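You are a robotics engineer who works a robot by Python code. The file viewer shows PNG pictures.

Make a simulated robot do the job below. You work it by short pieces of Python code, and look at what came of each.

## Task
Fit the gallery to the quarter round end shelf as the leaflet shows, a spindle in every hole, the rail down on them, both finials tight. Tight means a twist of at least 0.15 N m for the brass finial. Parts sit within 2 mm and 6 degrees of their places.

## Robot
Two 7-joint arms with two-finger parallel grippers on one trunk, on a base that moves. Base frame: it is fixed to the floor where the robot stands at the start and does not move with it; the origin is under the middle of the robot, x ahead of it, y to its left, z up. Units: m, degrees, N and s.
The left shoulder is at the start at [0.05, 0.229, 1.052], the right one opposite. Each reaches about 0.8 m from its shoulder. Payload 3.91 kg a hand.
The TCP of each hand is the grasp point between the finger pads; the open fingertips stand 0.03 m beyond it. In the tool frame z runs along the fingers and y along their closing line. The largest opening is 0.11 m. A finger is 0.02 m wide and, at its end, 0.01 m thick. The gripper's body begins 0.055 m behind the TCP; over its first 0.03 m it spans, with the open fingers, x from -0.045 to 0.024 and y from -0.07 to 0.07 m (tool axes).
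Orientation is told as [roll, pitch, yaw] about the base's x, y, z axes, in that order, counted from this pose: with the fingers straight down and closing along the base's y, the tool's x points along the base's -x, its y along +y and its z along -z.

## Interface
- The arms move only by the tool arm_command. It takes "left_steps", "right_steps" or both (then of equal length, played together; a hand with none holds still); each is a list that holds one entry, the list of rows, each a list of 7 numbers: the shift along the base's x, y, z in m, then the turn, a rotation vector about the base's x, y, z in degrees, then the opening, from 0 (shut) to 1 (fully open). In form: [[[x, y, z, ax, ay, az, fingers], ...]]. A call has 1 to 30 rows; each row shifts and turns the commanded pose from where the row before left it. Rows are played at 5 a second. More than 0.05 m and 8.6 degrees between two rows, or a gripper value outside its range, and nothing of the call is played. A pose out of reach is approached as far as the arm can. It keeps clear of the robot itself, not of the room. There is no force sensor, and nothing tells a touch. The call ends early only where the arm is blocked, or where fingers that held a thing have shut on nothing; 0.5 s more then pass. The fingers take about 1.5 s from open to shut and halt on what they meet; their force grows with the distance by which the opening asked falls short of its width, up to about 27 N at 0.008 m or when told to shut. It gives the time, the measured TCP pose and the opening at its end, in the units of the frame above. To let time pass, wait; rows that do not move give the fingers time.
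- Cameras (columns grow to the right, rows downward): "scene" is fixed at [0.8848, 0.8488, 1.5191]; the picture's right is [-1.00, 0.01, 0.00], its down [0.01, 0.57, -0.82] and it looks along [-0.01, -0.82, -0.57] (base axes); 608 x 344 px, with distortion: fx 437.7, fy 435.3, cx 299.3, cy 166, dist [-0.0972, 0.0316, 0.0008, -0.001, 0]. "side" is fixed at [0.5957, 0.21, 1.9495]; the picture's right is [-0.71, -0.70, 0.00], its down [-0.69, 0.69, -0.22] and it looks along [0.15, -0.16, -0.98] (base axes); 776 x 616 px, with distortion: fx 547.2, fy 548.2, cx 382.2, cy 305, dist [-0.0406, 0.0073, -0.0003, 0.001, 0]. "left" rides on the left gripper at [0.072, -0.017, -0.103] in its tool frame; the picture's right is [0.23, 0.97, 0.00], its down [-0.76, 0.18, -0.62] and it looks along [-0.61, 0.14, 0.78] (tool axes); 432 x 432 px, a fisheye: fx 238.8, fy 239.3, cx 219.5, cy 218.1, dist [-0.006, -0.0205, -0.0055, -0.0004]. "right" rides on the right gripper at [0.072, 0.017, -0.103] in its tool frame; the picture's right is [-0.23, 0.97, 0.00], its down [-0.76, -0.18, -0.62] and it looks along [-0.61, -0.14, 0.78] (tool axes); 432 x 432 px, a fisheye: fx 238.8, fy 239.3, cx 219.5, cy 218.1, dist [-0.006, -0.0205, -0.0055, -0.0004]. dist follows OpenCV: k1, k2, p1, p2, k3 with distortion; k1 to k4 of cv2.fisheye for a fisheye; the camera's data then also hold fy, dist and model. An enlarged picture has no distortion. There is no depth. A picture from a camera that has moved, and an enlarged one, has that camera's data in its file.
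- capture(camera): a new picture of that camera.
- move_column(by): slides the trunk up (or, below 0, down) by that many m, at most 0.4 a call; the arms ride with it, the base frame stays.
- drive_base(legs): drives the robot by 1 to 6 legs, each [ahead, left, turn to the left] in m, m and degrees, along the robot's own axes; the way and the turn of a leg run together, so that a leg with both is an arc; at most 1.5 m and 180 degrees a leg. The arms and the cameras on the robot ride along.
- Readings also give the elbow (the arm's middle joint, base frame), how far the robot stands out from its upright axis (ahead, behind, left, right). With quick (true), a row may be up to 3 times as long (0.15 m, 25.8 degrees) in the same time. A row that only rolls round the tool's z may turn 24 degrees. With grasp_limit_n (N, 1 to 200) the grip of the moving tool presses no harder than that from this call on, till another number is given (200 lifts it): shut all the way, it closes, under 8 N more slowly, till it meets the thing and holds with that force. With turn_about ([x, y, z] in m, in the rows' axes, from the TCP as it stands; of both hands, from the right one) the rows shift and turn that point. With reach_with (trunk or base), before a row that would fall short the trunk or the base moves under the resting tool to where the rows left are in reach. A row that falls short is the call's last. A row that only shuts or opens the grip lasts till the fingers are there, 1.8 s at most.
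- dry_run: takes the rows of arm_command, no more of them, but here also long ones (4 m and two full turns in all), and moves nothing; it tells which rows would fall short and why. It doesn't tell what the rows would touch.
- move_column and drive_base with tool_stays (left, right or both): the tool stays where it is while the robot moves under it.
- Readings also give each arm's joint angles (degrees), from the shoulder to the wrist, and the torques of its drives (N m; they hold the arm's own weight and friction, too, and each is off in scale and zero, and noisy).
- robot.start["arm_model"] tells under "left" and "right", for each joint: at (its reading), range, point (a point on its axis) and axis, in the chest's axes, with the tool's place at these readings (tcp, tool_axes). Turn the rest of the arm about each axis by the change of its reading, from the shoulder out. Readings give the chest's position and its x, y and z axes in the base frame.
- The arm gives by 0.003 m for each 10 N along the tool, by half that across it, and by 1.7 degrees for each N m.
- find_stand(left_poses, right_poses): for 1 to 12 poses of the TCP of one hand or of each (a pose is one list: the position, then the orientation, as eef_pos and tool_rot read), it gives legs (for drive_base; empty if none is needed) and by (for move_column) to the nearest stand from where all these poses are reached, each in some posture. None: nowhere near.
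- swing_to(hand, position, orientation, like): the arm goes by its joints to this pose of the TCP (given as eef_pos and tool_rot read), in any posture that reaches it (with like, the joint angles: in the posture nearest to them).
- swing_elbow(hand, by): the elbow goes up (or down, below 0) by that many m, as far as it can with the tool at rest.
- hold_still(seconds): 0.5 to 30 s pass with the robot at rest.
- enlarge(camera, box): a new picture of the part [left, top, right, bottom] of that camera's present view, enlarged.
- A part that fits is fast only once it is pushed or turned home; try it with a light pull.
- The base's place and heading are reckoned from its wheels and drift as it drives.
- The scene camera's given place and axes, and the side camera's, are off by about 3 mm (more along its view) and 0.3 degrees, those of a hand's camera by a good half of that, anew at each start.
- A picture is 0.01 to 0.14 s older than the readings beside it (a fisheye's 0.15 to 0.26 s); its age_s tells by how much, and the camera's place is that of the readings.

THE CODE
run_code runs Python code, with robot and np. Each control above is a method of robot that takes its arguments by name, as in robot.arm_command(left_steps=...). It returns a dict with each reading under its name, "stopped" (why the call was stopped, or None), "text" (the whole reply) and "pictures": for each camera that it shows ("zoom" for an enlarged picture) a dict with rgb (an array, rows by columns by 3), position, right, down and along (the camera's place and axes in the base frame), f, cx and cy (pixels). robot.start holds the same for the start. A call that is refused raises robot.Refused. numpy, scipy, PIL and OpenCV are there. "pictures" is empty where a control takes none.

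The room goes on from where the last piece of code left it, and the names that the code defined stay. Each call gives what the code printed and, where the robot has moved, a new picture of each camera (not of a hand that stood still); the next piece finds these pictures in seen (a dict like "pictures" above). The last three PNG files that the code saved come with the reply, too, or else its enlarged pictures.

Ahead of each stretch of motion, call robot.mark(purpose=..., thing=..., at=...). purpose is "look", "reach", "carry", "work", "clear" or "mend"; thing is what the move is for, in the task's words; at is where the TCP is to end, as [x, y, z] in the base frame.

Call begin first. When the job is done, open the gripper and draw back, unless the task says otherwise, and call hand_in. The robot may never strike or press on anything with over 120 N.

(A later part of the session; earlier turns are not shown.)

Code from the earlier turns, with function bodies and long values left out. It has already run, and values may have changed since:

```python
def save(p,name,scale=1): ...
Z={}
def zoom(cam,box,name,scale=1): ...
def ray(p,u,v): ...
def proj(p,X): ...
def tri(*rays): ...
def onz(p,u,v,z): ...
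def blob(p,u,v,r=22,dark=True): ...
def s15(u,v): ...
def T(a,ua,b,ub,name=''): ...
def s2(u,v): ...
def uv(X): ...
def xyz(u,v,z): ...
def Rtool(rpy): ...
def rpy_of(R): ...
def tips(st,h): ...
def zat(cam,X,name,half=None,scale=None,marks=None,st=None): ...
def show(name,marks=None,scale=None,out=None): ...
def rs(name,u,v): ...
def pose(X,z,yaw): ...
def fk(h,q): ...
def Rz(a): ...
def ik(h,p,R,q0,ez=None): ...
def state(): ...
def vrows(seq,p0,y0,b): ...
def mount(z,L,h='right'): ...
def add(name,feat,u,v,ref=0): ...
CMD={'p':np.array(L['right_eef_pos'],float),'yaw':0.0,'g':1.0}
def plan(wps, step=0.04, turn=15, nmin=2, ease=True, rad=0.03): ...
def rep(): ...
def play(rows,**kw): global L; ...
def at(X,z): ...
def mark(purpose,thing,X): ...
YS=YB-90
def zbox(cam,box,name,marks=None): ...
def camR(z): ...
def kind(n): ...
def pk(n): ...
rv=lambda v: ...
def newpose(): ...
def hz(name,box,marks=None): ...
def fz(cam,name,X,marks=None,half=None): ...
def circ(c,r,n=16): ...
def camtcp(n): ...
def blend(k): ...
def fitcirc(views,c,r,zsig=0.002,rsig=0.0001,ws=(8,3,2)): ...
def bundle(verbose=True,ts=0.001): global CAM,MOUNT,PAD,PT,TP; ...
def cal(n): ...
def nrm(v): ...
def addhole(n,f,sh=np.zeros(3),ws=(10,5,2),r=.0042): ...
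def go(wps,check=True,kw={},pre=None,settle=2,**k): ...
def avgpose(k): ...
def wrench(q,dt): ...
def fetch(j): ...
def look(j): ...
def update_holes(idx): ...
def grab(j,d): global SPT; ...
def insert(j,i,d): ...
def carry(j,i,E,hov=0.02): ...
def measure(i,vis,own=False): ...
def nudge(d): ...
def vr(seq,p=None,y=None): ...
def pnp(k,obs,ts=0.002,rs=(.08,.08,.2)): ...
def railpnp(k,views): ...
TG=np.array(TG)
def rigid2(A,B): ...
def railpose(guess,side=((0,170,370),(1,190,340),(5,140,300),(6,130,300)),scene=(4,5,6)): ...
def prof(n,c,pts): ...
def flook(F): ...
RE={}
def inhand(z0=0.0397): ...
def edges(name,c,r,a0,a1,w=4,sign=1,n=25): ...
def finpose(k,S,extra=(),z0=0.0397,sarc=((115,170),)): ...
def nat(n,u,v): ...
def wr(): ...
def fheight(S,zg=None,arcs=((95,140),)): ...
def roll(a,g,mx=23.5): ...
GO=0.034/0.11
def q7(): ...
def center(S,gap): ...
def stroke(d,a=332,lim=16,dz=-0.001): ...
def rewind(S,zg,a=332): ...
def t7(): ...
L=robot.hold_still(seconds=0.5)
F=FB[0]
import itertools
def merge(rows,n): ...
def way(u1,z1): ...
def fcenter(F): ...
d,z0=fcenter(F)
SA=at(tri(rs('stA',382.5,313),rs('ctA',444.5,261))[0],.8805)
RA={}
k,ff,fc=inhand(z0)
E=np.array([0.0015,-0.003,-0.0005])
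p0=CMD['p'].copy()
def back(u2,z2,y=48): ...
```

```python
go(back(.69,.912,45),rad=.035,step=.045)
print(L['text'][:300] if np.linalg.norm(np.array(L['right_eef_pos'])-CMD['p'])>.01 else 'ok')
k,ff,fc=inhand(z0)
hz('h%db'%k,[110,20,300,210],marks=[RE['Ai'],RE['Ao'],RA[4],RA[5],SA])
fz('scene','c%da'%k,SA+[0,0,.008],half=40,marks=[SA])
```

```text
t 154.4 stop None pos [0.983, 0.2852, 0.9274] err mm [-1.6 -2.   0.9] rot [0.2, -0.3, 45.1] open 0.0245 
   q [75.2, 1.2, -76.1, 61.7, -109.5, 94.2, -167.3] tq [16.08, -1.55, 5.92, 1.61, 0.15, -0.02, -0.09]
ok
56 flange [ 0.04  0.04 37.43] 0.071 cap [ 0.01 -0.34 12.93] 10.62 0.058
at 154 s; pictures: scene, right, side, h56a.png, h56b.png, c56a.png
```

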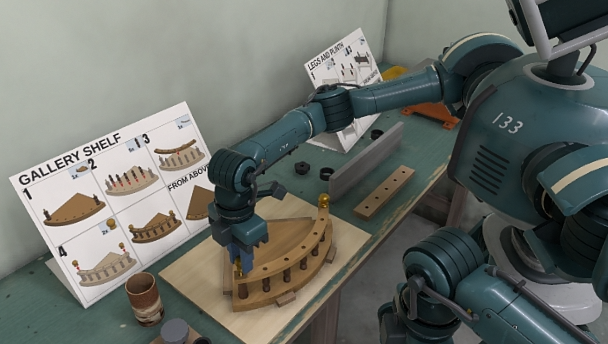

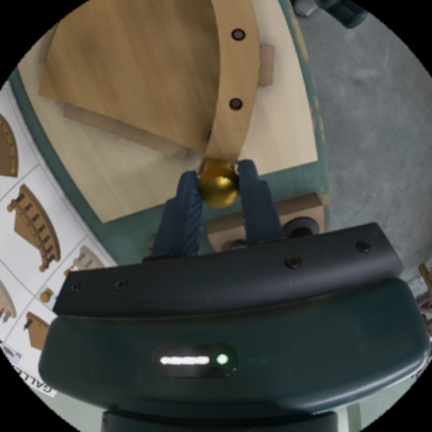

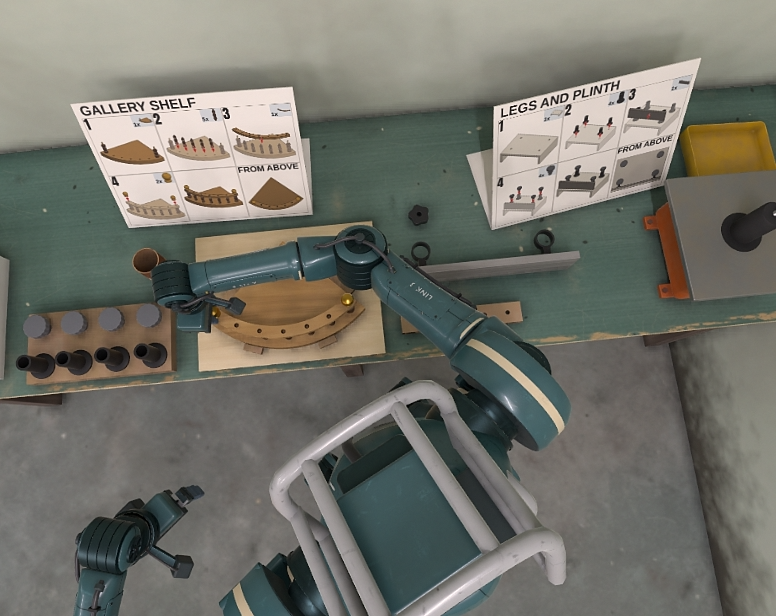

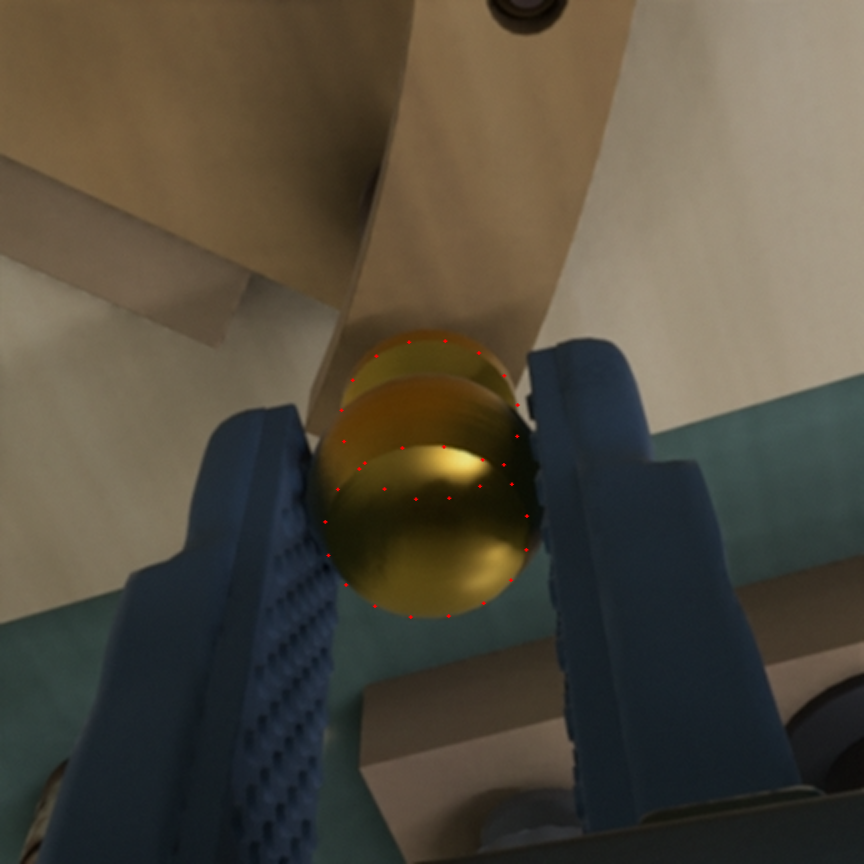

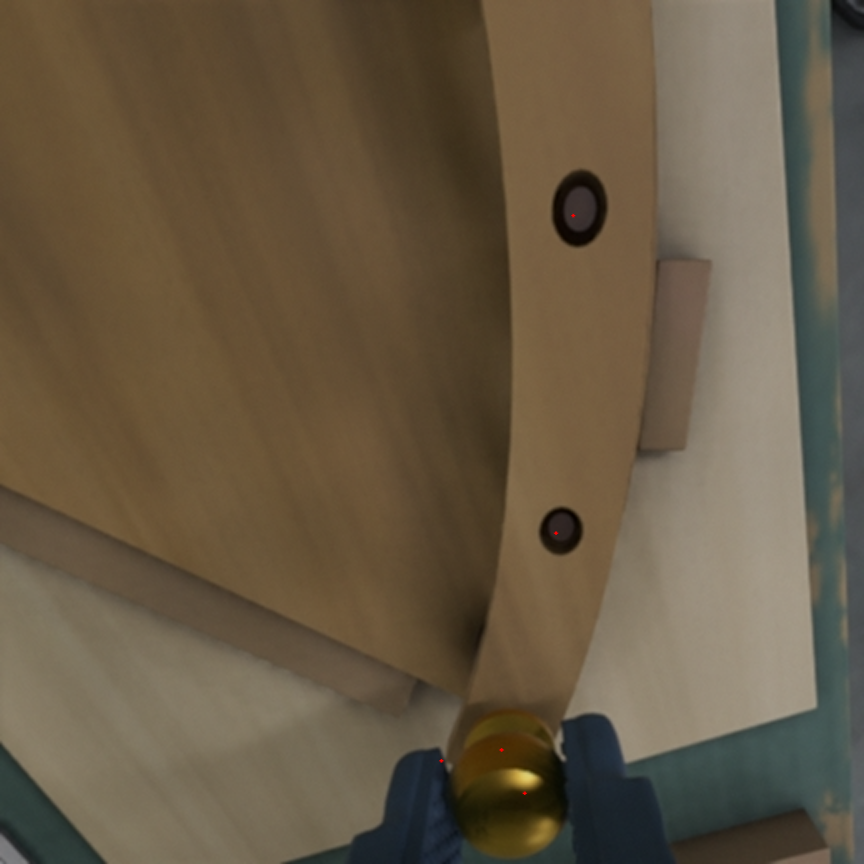

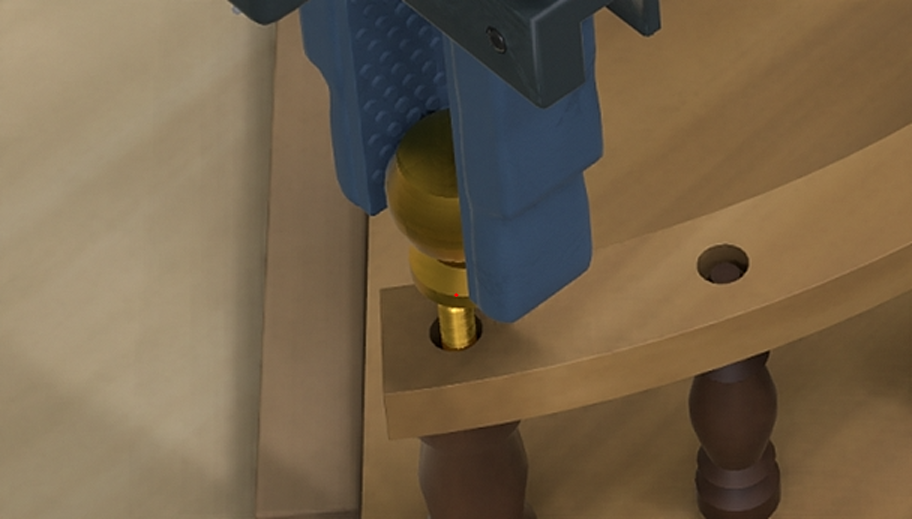

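```python
def finA(k):
    b='h%db'%k; TP.pop('h%d'%k,None); cal(b); obs=[]
    for i in (4,5):
        c,r,e=fitcirc([(b,0,345)],RA[i],.0045,zsig=1e-6,rsig=1e-4,ws=(7,4,2)); print(i,(c-RA[i])*1000,r,e); obs.append((b,RA[i],proj(Z[b],c)))
    return finpose(k,SA,obs,z0=z0,sarc=((115,180),))
d=finA(56)
```

```text
4 [-1.1671  0.4527  0.    ] 0.004521771456073224 0.02358920529463293
5 [-0.7986  0.7269 -0.    ] 0.0044713981719214525 0.03557200238525453
base in tool [ 0.24  0.02 39.93] 0.024
res [-0.2  1.1 -0.3 -0.2 -0.8  0.2  0.6 -0.3 -0.5  0.1 -0.3  0.1 -2. ] 0.056
tcp [0.9833 0.2836 0.9267] tcp-cmd [-1.3 -3.5  0.2] stud-base mm [ 3.35  0.75 -7.37]
at 154 s; pictures: h56a.png, c56a.png
```

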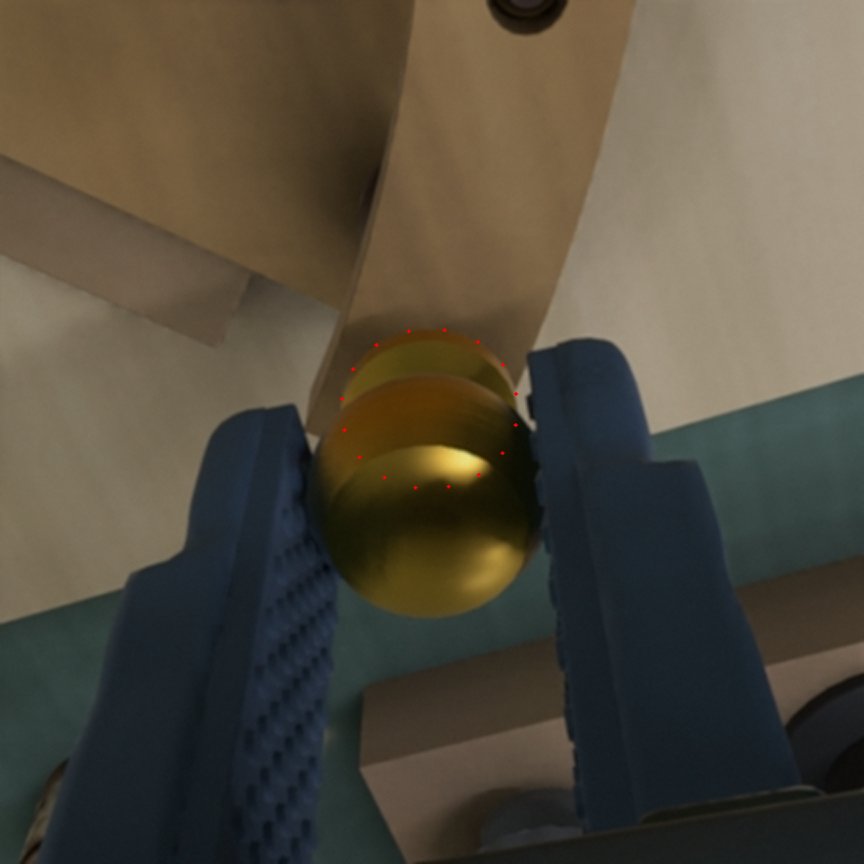

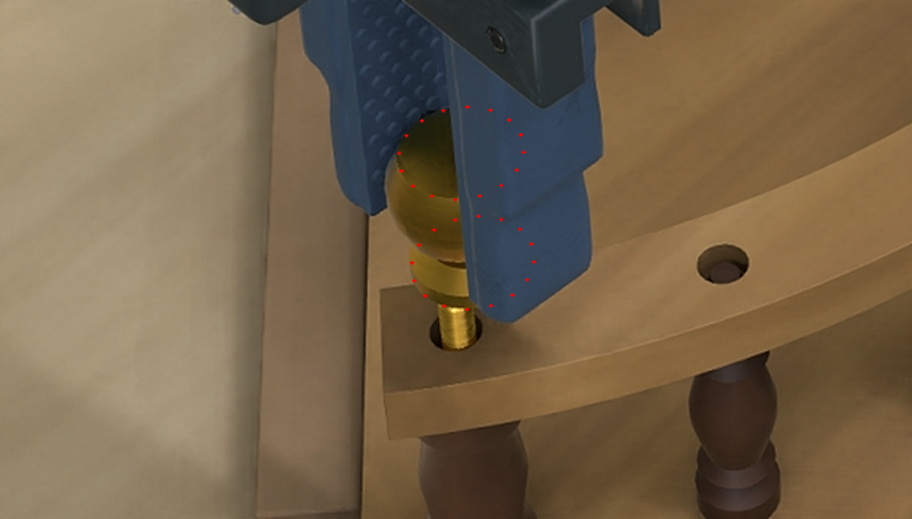

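```python
play([[0.0028,0.0006,-0.0045,0,0,0,0],[0]*7,[0]*7])
k,ff,fc=inhand(z0); hz('h%db'%k,[110,20,300,210]); fz('scene','c%da'%k,SA+[0,0,.008],half=40)
d=finA(k)
```

```text
t 155.0 stop None pos [0.9854, 0.2869, 0.9221] err mm [-2.  -0.9  0.1] rot [0.2, -0.3, 45.1] open 0.0245 
   q [74.9, 0.5, -76.4, 60.1, -109.7, 93.4, -168.1] tq [16.06, -1.66, 5.04, 1.67, 0.02, 0.01, -0.01]
57 flange [ 0.32 -0.8  37.43] 0.14 cap [ 0.01 -0.33 12.93] 10.62 0.052
4 [-1.6515  1.3606  0.    ] 0.0045006915193491134 0.0020745580473413225
5 [-1.6207  1.4968 -0.    ] 0.004451540151533895 0.027794786444171327
base in tool [ 0.25  0.03 39.93] 0.043
res [-0.6  0.9 -1.   1.6 -1.7  0.1  0.8 -0.8 -0.8  0.  -0.4  0.5 -3.2] 0.109
tcp [0.9865 0.2851 0.92  ] tcp-cmd [-0.9 -2.7 -2. ] stud-base mm [ 0.42 -0.52 -1.26]
at 155 s; pictures: scene, right, side, h57b.png, h57a.png, c57a.png
```

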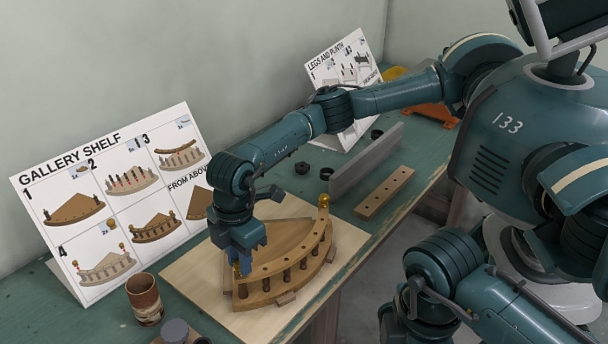

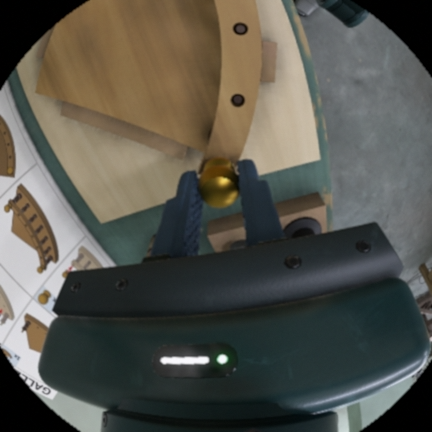

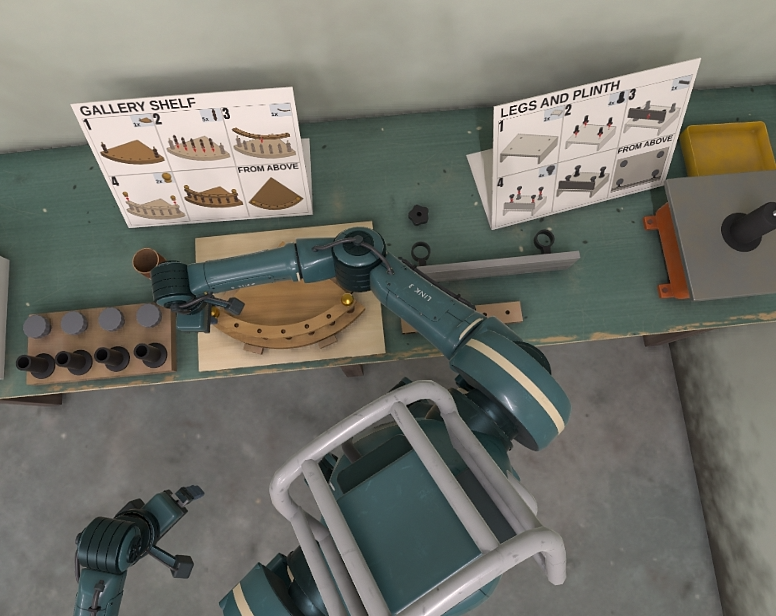

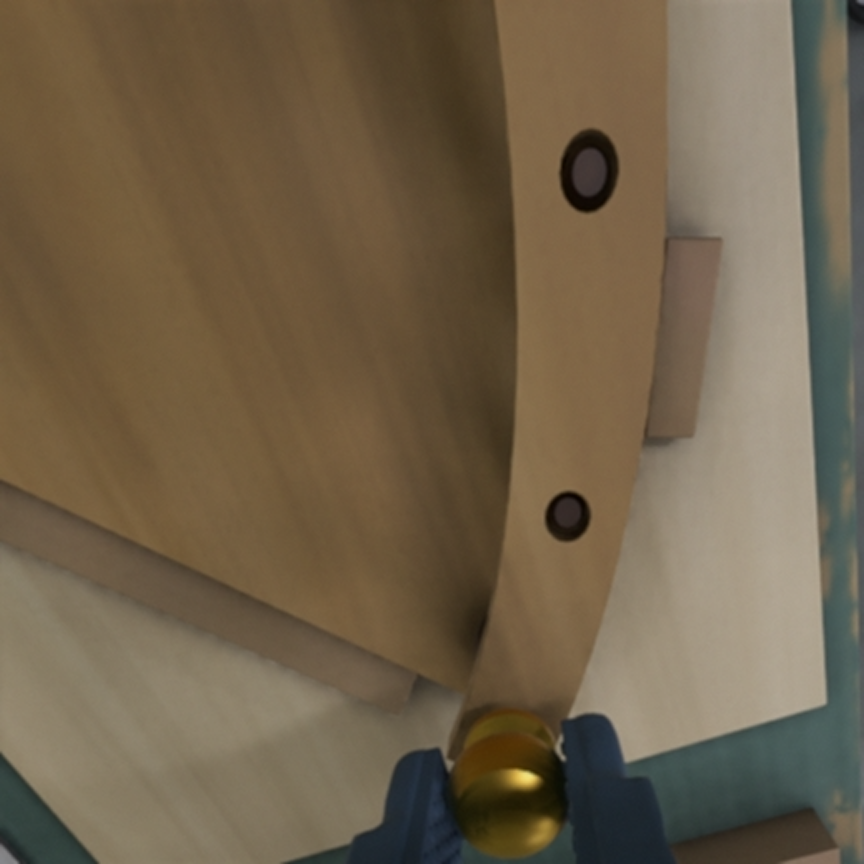

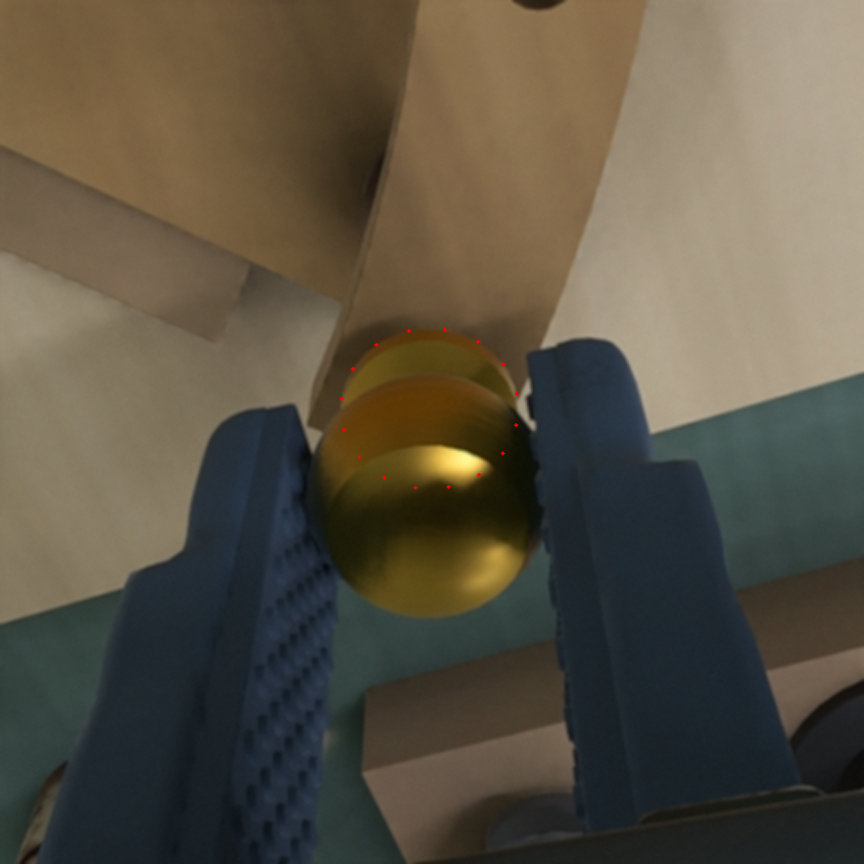

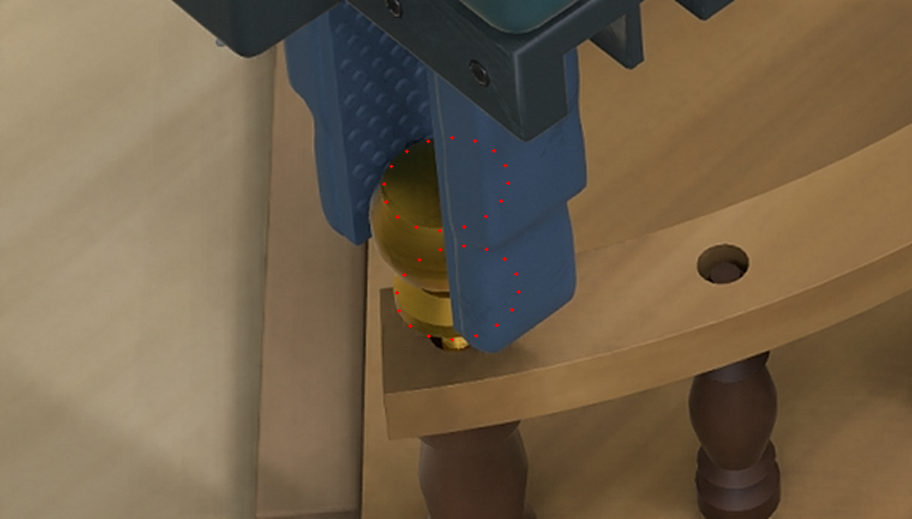

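```python
mark('work','second finial',at(SA,.911))
tqF=np.array(L['right_joint torques'])
play([[0.0004,-0.0004,-0.0015,0,0,0,0],[0,0,-0.003,0,0,0,0],[0,0,-0.0025,0,0,0,0],[0,0,-0.002,0,0,0,0],[0]*7]); wr()
k,ff,fc=inhand(z0); hz('h%db'%k,[110,20,300,210]); fz('scene','c%da'%k,SA+[0,0,.008],half=40)
d=finA(k); fheight(SA,.8756,arcs=((105,150),))
```

```text
t 156.1 stop None pos [0.9862, 0.2858, 0.9155] err mm [-1.6 -1.6  2.5] rot [0.3, -0.3, 45.2] open 0.0243 
   q [74.5, 0.2, -76.8, 58.9, -109.8, 92.6, -168.9] tq [14.55, 0.25, 4.48, 0.17, -0.84, -0.42, -0.03]
wrench [ 4.39 -1.13 -5.01  0.12 -0.11  0.02]
58 flange [ 0.54 -0.94 37.42] 0.198 cap [ 0.09 -0.26 12.93] 10.62 0.054
4 [-1.4577  0.8645  0.    ] 0.004536448903328338 0.019607161841518096
5 [-1.0713  1.0199 -0.    ] 0.004483750755122505 0.0045619511590535775
base in tool [ 0.67 -0.6  39.92] 0.048
res [-0.3  0.6  0.  -0.1 -0.4  0.1  0.8 -0.6 -0.6  0.  -0.2  0.1 -1.1] 0.053
tcp [0.9871 0.2847 0.9146] tcp-cmd [-0.7 -2.7  1.6] stud-base mm [-0.7   0.27  5.27]
gap mm 3.62 fit 0.13; gap mm 4.46 fit 0.4;
at 156 s; pictures: scene, right, side, h58a.png, c58a.png, cf59.png
```

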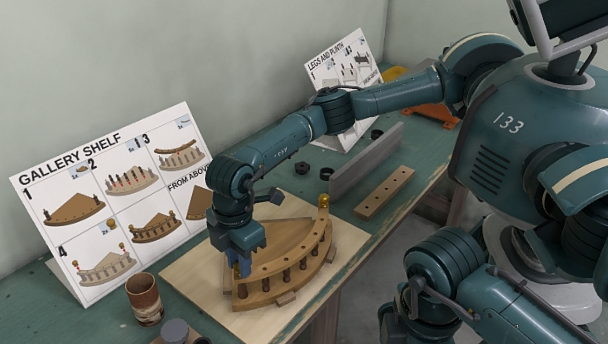

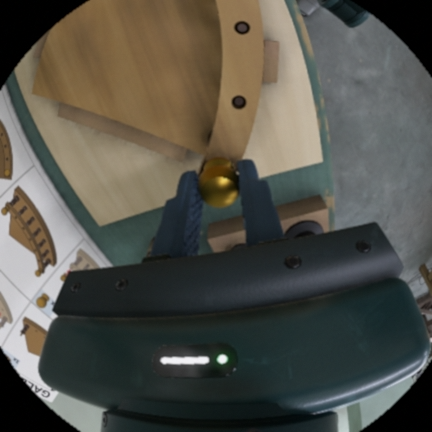

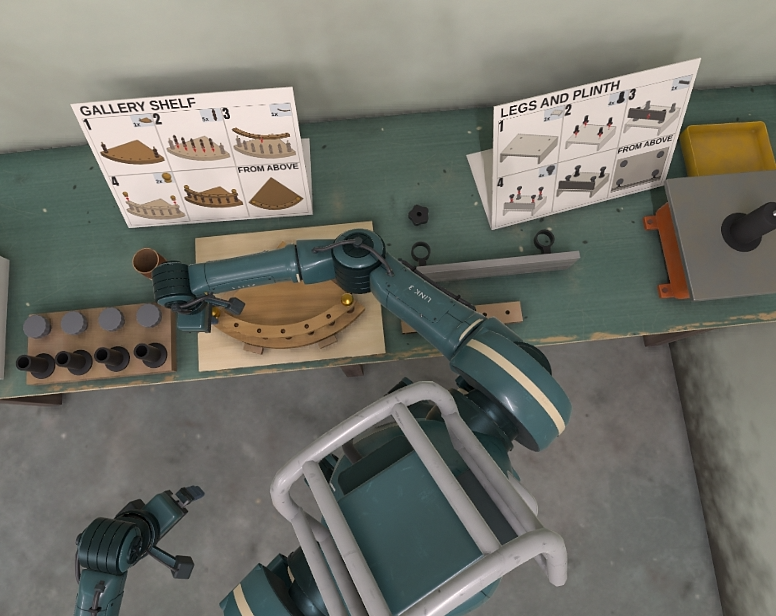

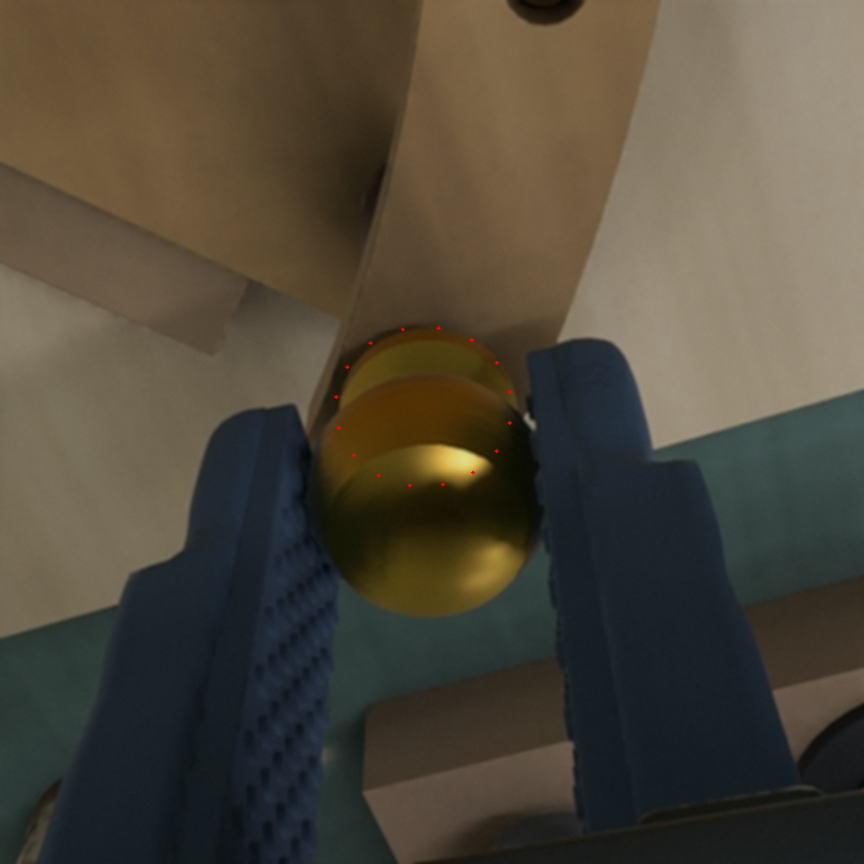

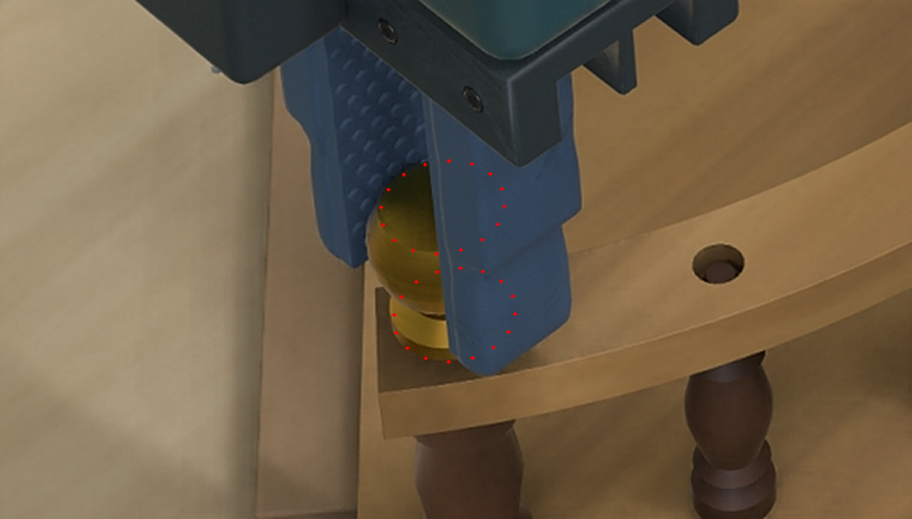

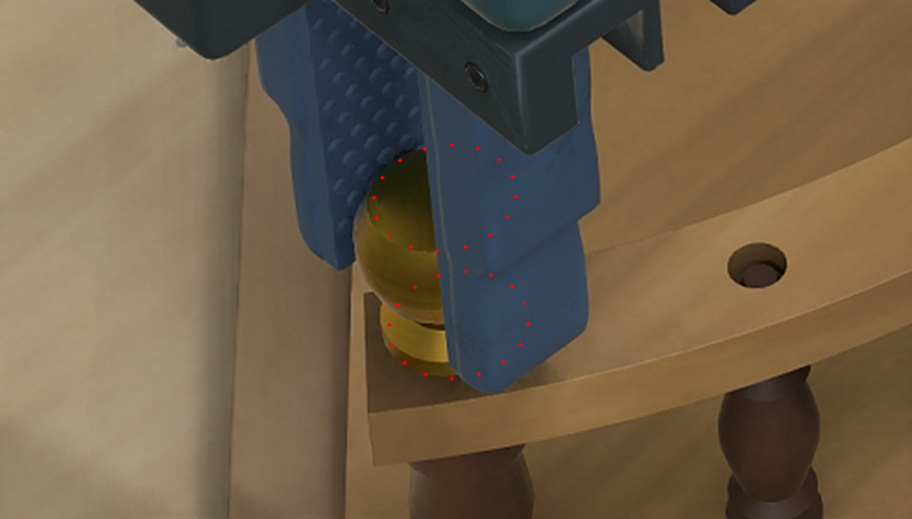

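```python
rows=[[-0.0008,0.0002,-0.0005,0,0,-8,0]]+roll(-326,0)
print(robot.dry_run(right_steps=[rows])['text']); play(rows); wr()
g=fheight(SA,.8747,arcs=((70,130),))
```

```text
every row is in reach
t 159.5 stop None pos [0.9874, 0.2857, 0.9148] err mm [ 0.4 -1.9  2.3] rot [0.0, -0.2, 71.5] open 0.0244 
   q [63.1, -5.1, -54.1, 58.9, -133.7, 103.9, 158.0] tq [14.81, -1.23, 4.36, 2.48, -0.82, -0.62, 0.05]
wrench [-7.7  -4.06 -3.27  0.71 -2.51 -0.07]
gap mm 2.82 fit 0.09; gap mm 3.5 fit 0.12;
at 160 s; pictures: scene, right, side, cf60.png
```

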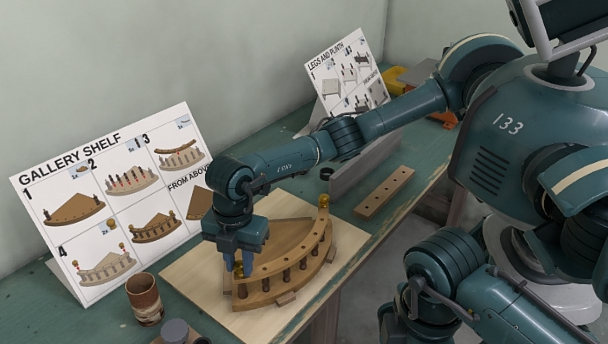

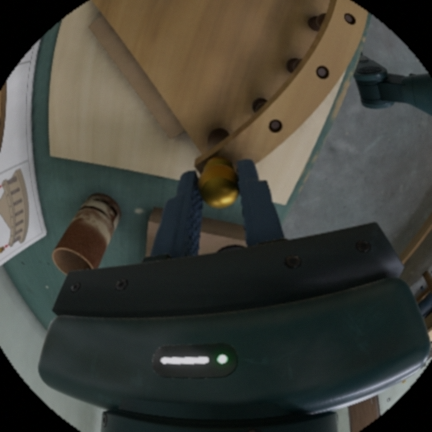

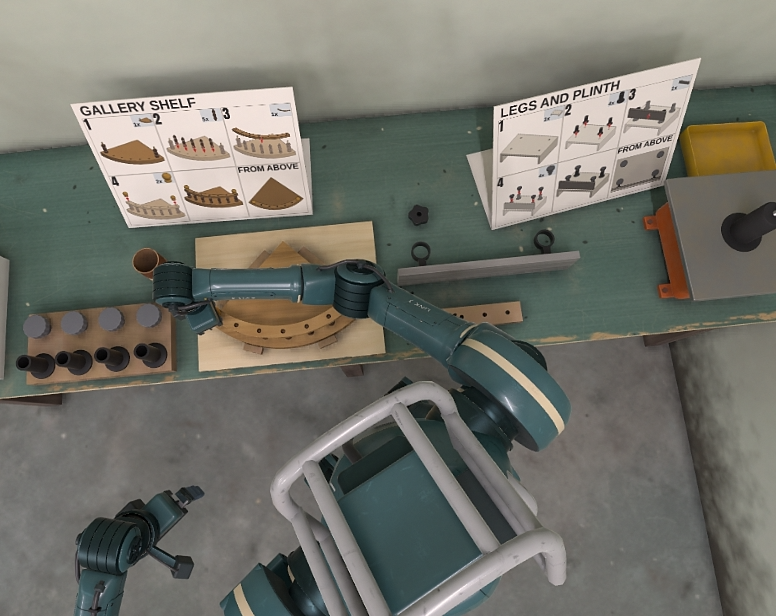

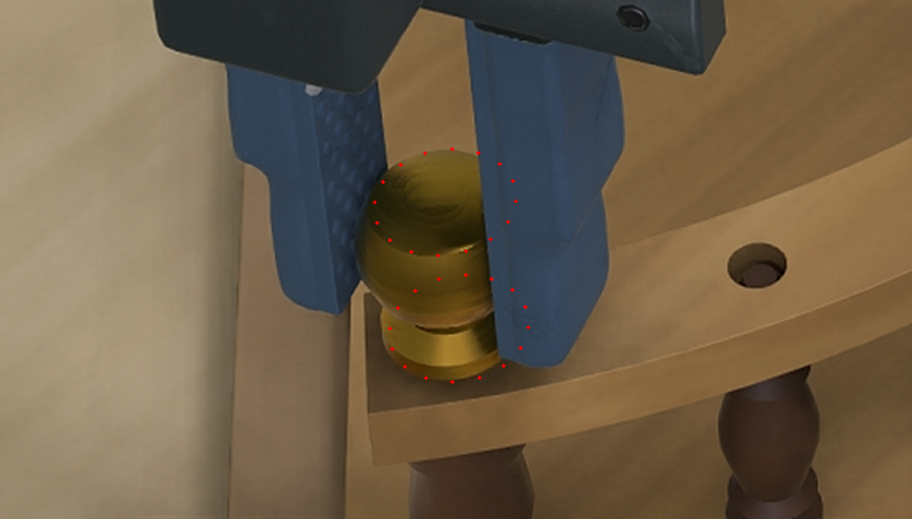

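```python
print('elbow',uv(np.array(L['right_elbow'])))
SA=SA+[0.0007,-0.0001,0]
def rewind(S,zg,a=332):
    play([[0,0,0,0,0,0,GO]]+roll(a,GO)+[[0,0,0,0,0,0,GO]]); print('elbow',uv(np.array(L['right_elbow'])))
    return center(S,zg-.8716)
GO=0.036/0.11
d=rewind(SA,.8747,a=305)
```

```text
elbow [0.5594 0.5548 1.0446]
t 163.2 stop None pos [0.9882, 0.2855, 0.912] err mm [ 1.2 -2.1 -0.5] rot [-0.2, -0.4, 16.3] open 0.0363 
   q [78.3, 0.6, -84.2, 58.7, -103.3, 88.6, -138.7] tq [15.27, -0.36, 5.23, 1.63, -0.02, 0.15, 0.01]
elbow [0.5941 0.5488 1.1151]
base [ 2.09  0.45 37.05] 0.048 cap [ 1.79  0.73 10.05] 0.049
shift mm [-2.03  0.03 -0.01]
at 163 s; pictures: scene, right, side, h61a.png
```

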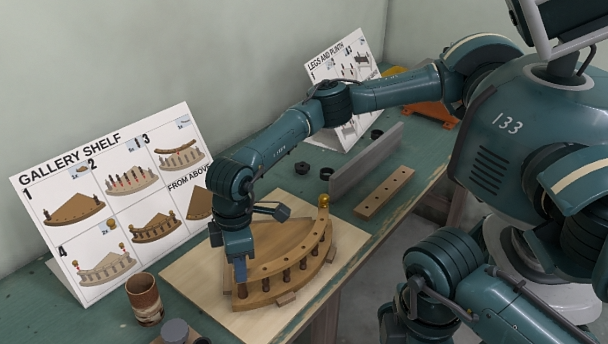

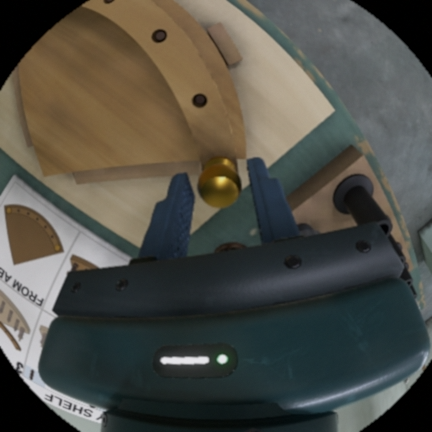

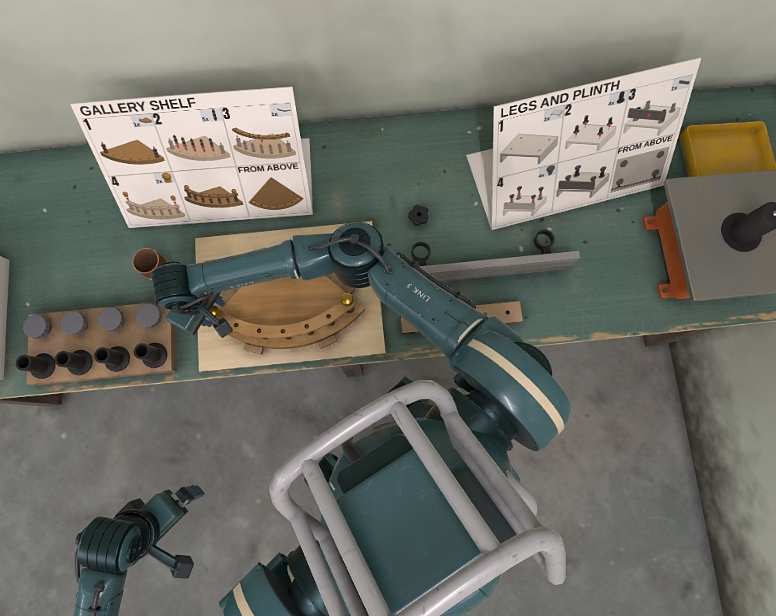

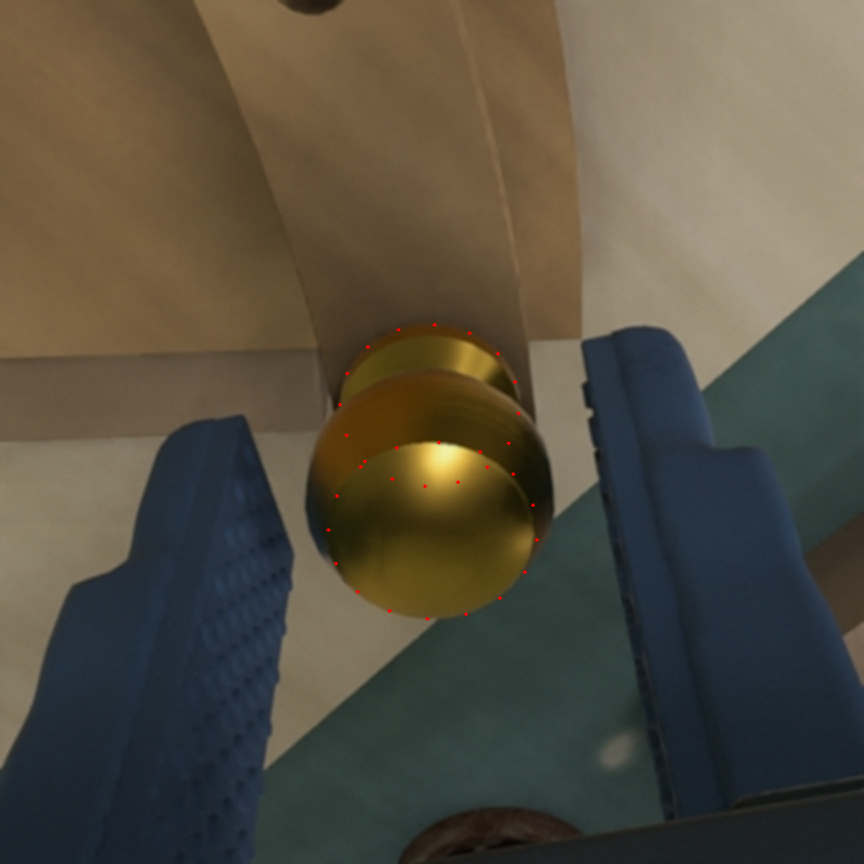

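```python
zb=.8747
for s_ in range(3):
    assert np.linalg.norm(d)<0.003
    stroke(d*0.8,a=300,dz=-0.0006); zb-=0.00083
    print('elbow',uv(np.array(L['right_elbow']))); assert L['right_elbow'][2]>1.0
    fheight(SA,zb,arcs=((70,130),))
    if t7()>0.16: print('torque up'); break
    d=rewind(SA,zb,a=300)
```

```text
t 167.4 stop None pos [0.9863, 0.2859, 0.9113] err mm [ 0.9 -1.7 -0.6] rot [-0.1, -0.3, 75.9] open 0.0245 
   q [63.0, -4.5, -55.3, 59.5, -132.8, 103.0, 154.0] tq [13.46, -2.25, 3.53, 3.73, 0.1, -0.04, 0.03]
wrench [-18.66  -7.2   -2.7    1.46  -3.51  -0.06]
elbow [0.5609 0.5542 1.0473]
gap mm 1.95 fit 0.05; gap mm 2.36 fit 0.03; 
t 170.9 stop None pos [0.9866, 0.2859, 0.9104] err mm [ 1.2 -1.7 -1.5] rot [-0.1, 0.0, 16.2] open 0.0357 
   q [77.8, 0.7, -83.5, 59.2, -103.9, 89.1, -138.4] tq [16.03, -1.32, 5.08, 1.08, -0.07, 0.1, 0.08]
elbow [0.5969 0.5488 1.1122]
base [-0.09  0.02 37.12] 0.028 cap [-0.15  0.29 10.12] 0.051
shift mm [0.07 0.18 0.  ]
t 175.2 stop None pos [0.9872, 0.2856, 0.9118] err mm [ 1.7 -2.1  0.5] rot [-0.2, -0.1, 75.8] open 0.0249 
   q [63.9, -4.0, -57.1, 59.3, -131.0, 102.4, 154.9] tq [13.45, -1.96, 3.84, 3.03, -0.18, 0.28, -0.04]
wrench [-14.53  -6.03  -2.67   0.82  -2.75   0.02]
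elbow [0.5623 0.5542 1.0477]
gap mm 1.53 fit 0.08; gap mm 1.87 fit 0.03; 
t 178.7 stop None pos [0.9862, 0.2851, 0.9109] err mm [ 0.7 -2.6 -0.4] rot [-0.2, -0.3, 16.2] open 0.0356 
   q [78.2, 1.0, -84.4, 59.4, -103.2, 88.5, -138.4] tq [16.14, -1.16, 5.69, 0.72, 0.11, 0.12, -0.04]
elbow [0.5971 0.5483 1.1134]
base [-20.45  -6.35  38.1 ] 0.179 cap [-19.77  -6.34  11.1 ] 0.217
shift mm [21.08 -0.45  0.13]
Traceback (most recent call last):
  File "code80", line 4, in <module>
    assert np.linalg.norm(d)<0.003
           ^^^^^^^^^^^^^^^^^^^^^^^
AssertionError
at 179 s; pictures: scene, side, h63a.png, cf64.png, h65a.png
```

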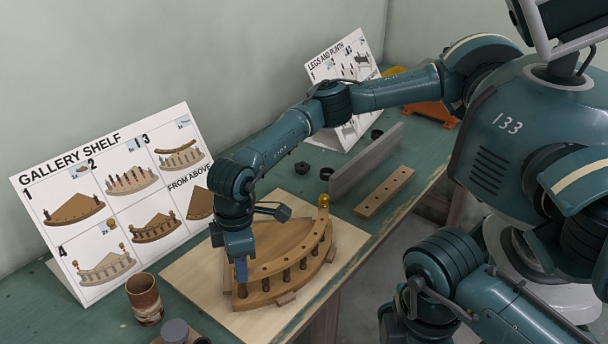

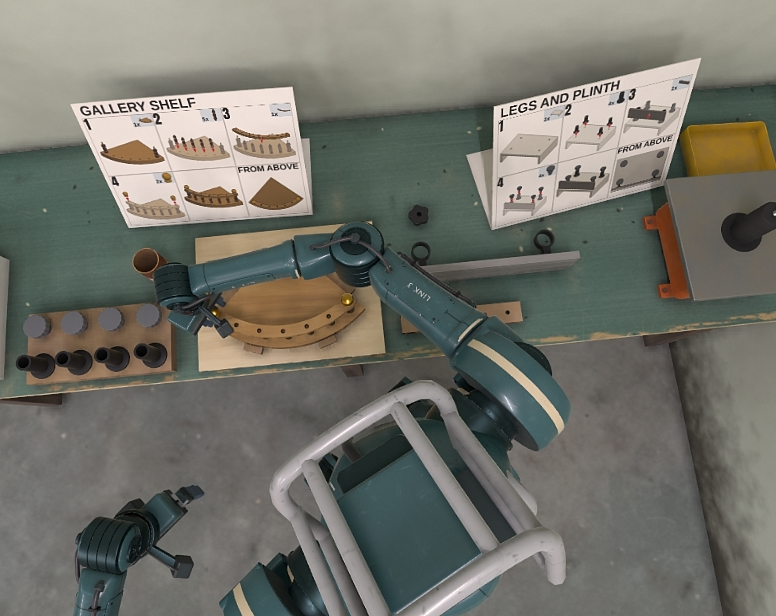

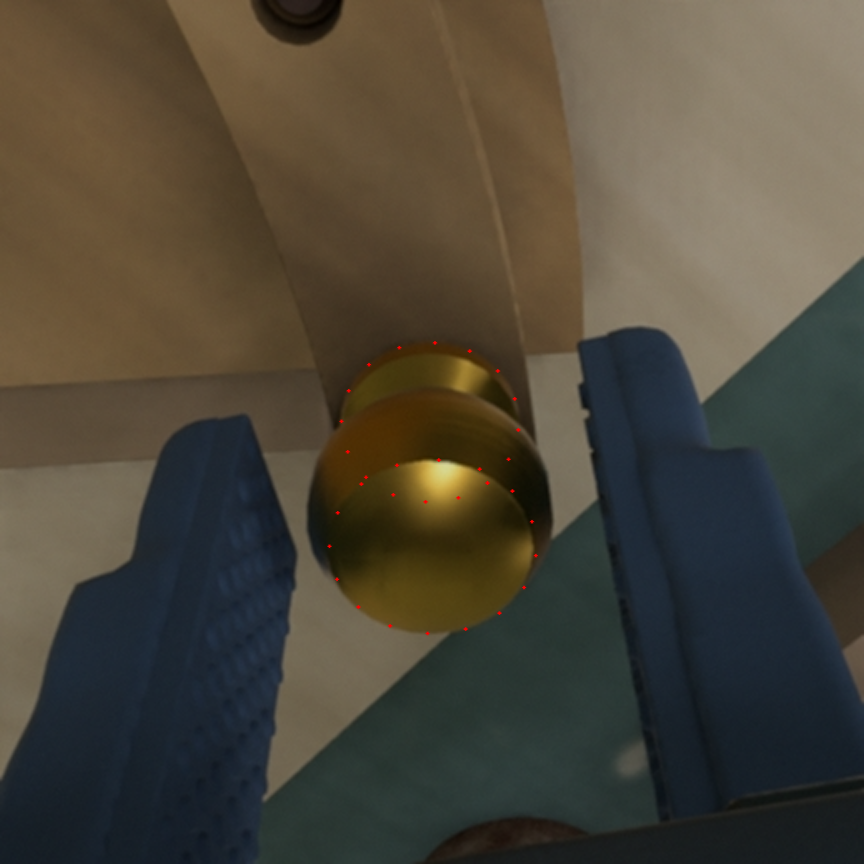

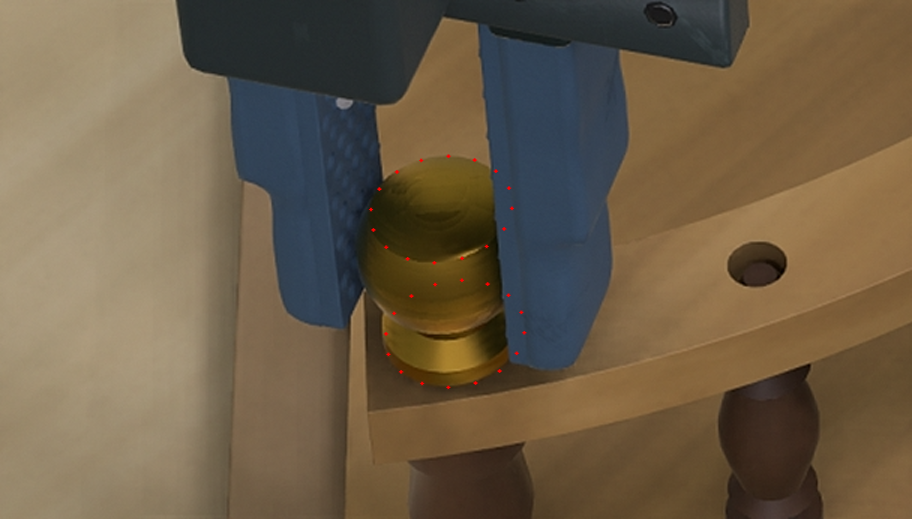

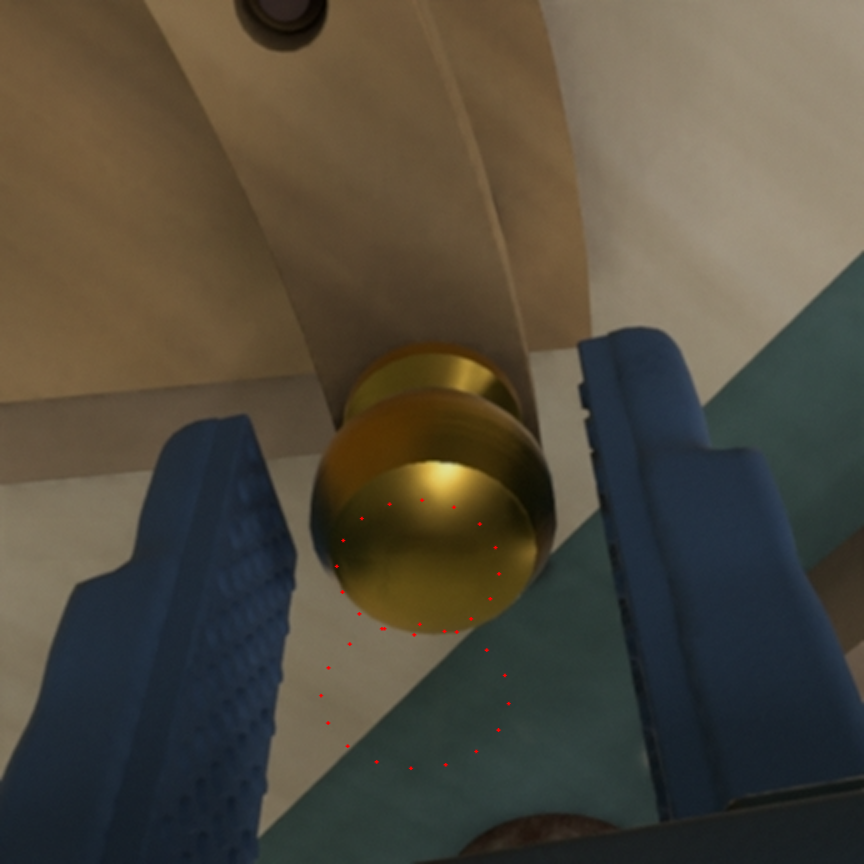

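```python
stroke(np.zeros(3),a=300,dz=-0.0007); zb-=0.00083
fheight(SA,zb,arcs=((70,130),))
if t7()<0.16:
    d=rewind(SA,zb,a=300)
    if np.linalg.norm(d)>0.003: d=np.zeros(3)
    stroke(d*0.7,a=235,dz=-0.0005,lim=200)
    print(t7(),CMD['yaw']%360)
    fheight(SA,.8716,arcs=((70,130),))
```

```text
t 182.8 stop None pos [0.987, 0.2847, 0.911] err mm [ 1.5 -3.   0.4] rot [-0.1, 0.1, 76.1] open 0.0244 
   q [63.7, -4.4, -56.6, 58.9, -131.7, 102.6, 154.3] tq [15.06, -3.68, 4.22, 4.51, 0.18, -0.31, 0.13]
wrench [-17.16  -4.35   0.36   1.2   -3.31  -0.14]
gap mm 0.66 fit 0.05; gap mm 0.75 fit 0.03; 
t 186.2 stop None pos [0.9868, 0.2848, 0.909] err mm [ 1.3 -2.9 -1.6] rot [0.0, -0.4, 16.2] open 0.0355 
   q [78.5, 1.1, -85.3, 59.5, -102.5, 87.8, -138.2] tq [16.05, -2.05, 5.63, 0.96, 0.13, 0.06, -0.07]
elbow [0.5975 0.5492 1.1151]
base [ 0.35  0.16 37.08] 0.04 cap [ 0.24  0.09 10.08] 0.025
shift mm [-0.32  0.04 -0.  ]
t 189.7 stop None pos [0.9864, 0.2858, 0.9093] err mm [ 1.2 -1.9 -0.8] rot [-0.1, -0.4, 141.6] open 0.0247 
   q [68.1, -1.7, -65.4, 59.1, -121.6, 98.4, 91.8] tq [14.84, -1.31, 4.91, 2.45, -0.19, 0.26, 0.28]
wrench [-9.24 -4.85 -0.36  0.64 -1.73 -0.31]
0.28 141.00000000000006
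gap mm 0.48 fit 0.06; gap mm 0.33 fit 0.06;
at 190 s; pictures: scene, right, side, cf66.png, h67a.png, cf68.png
```

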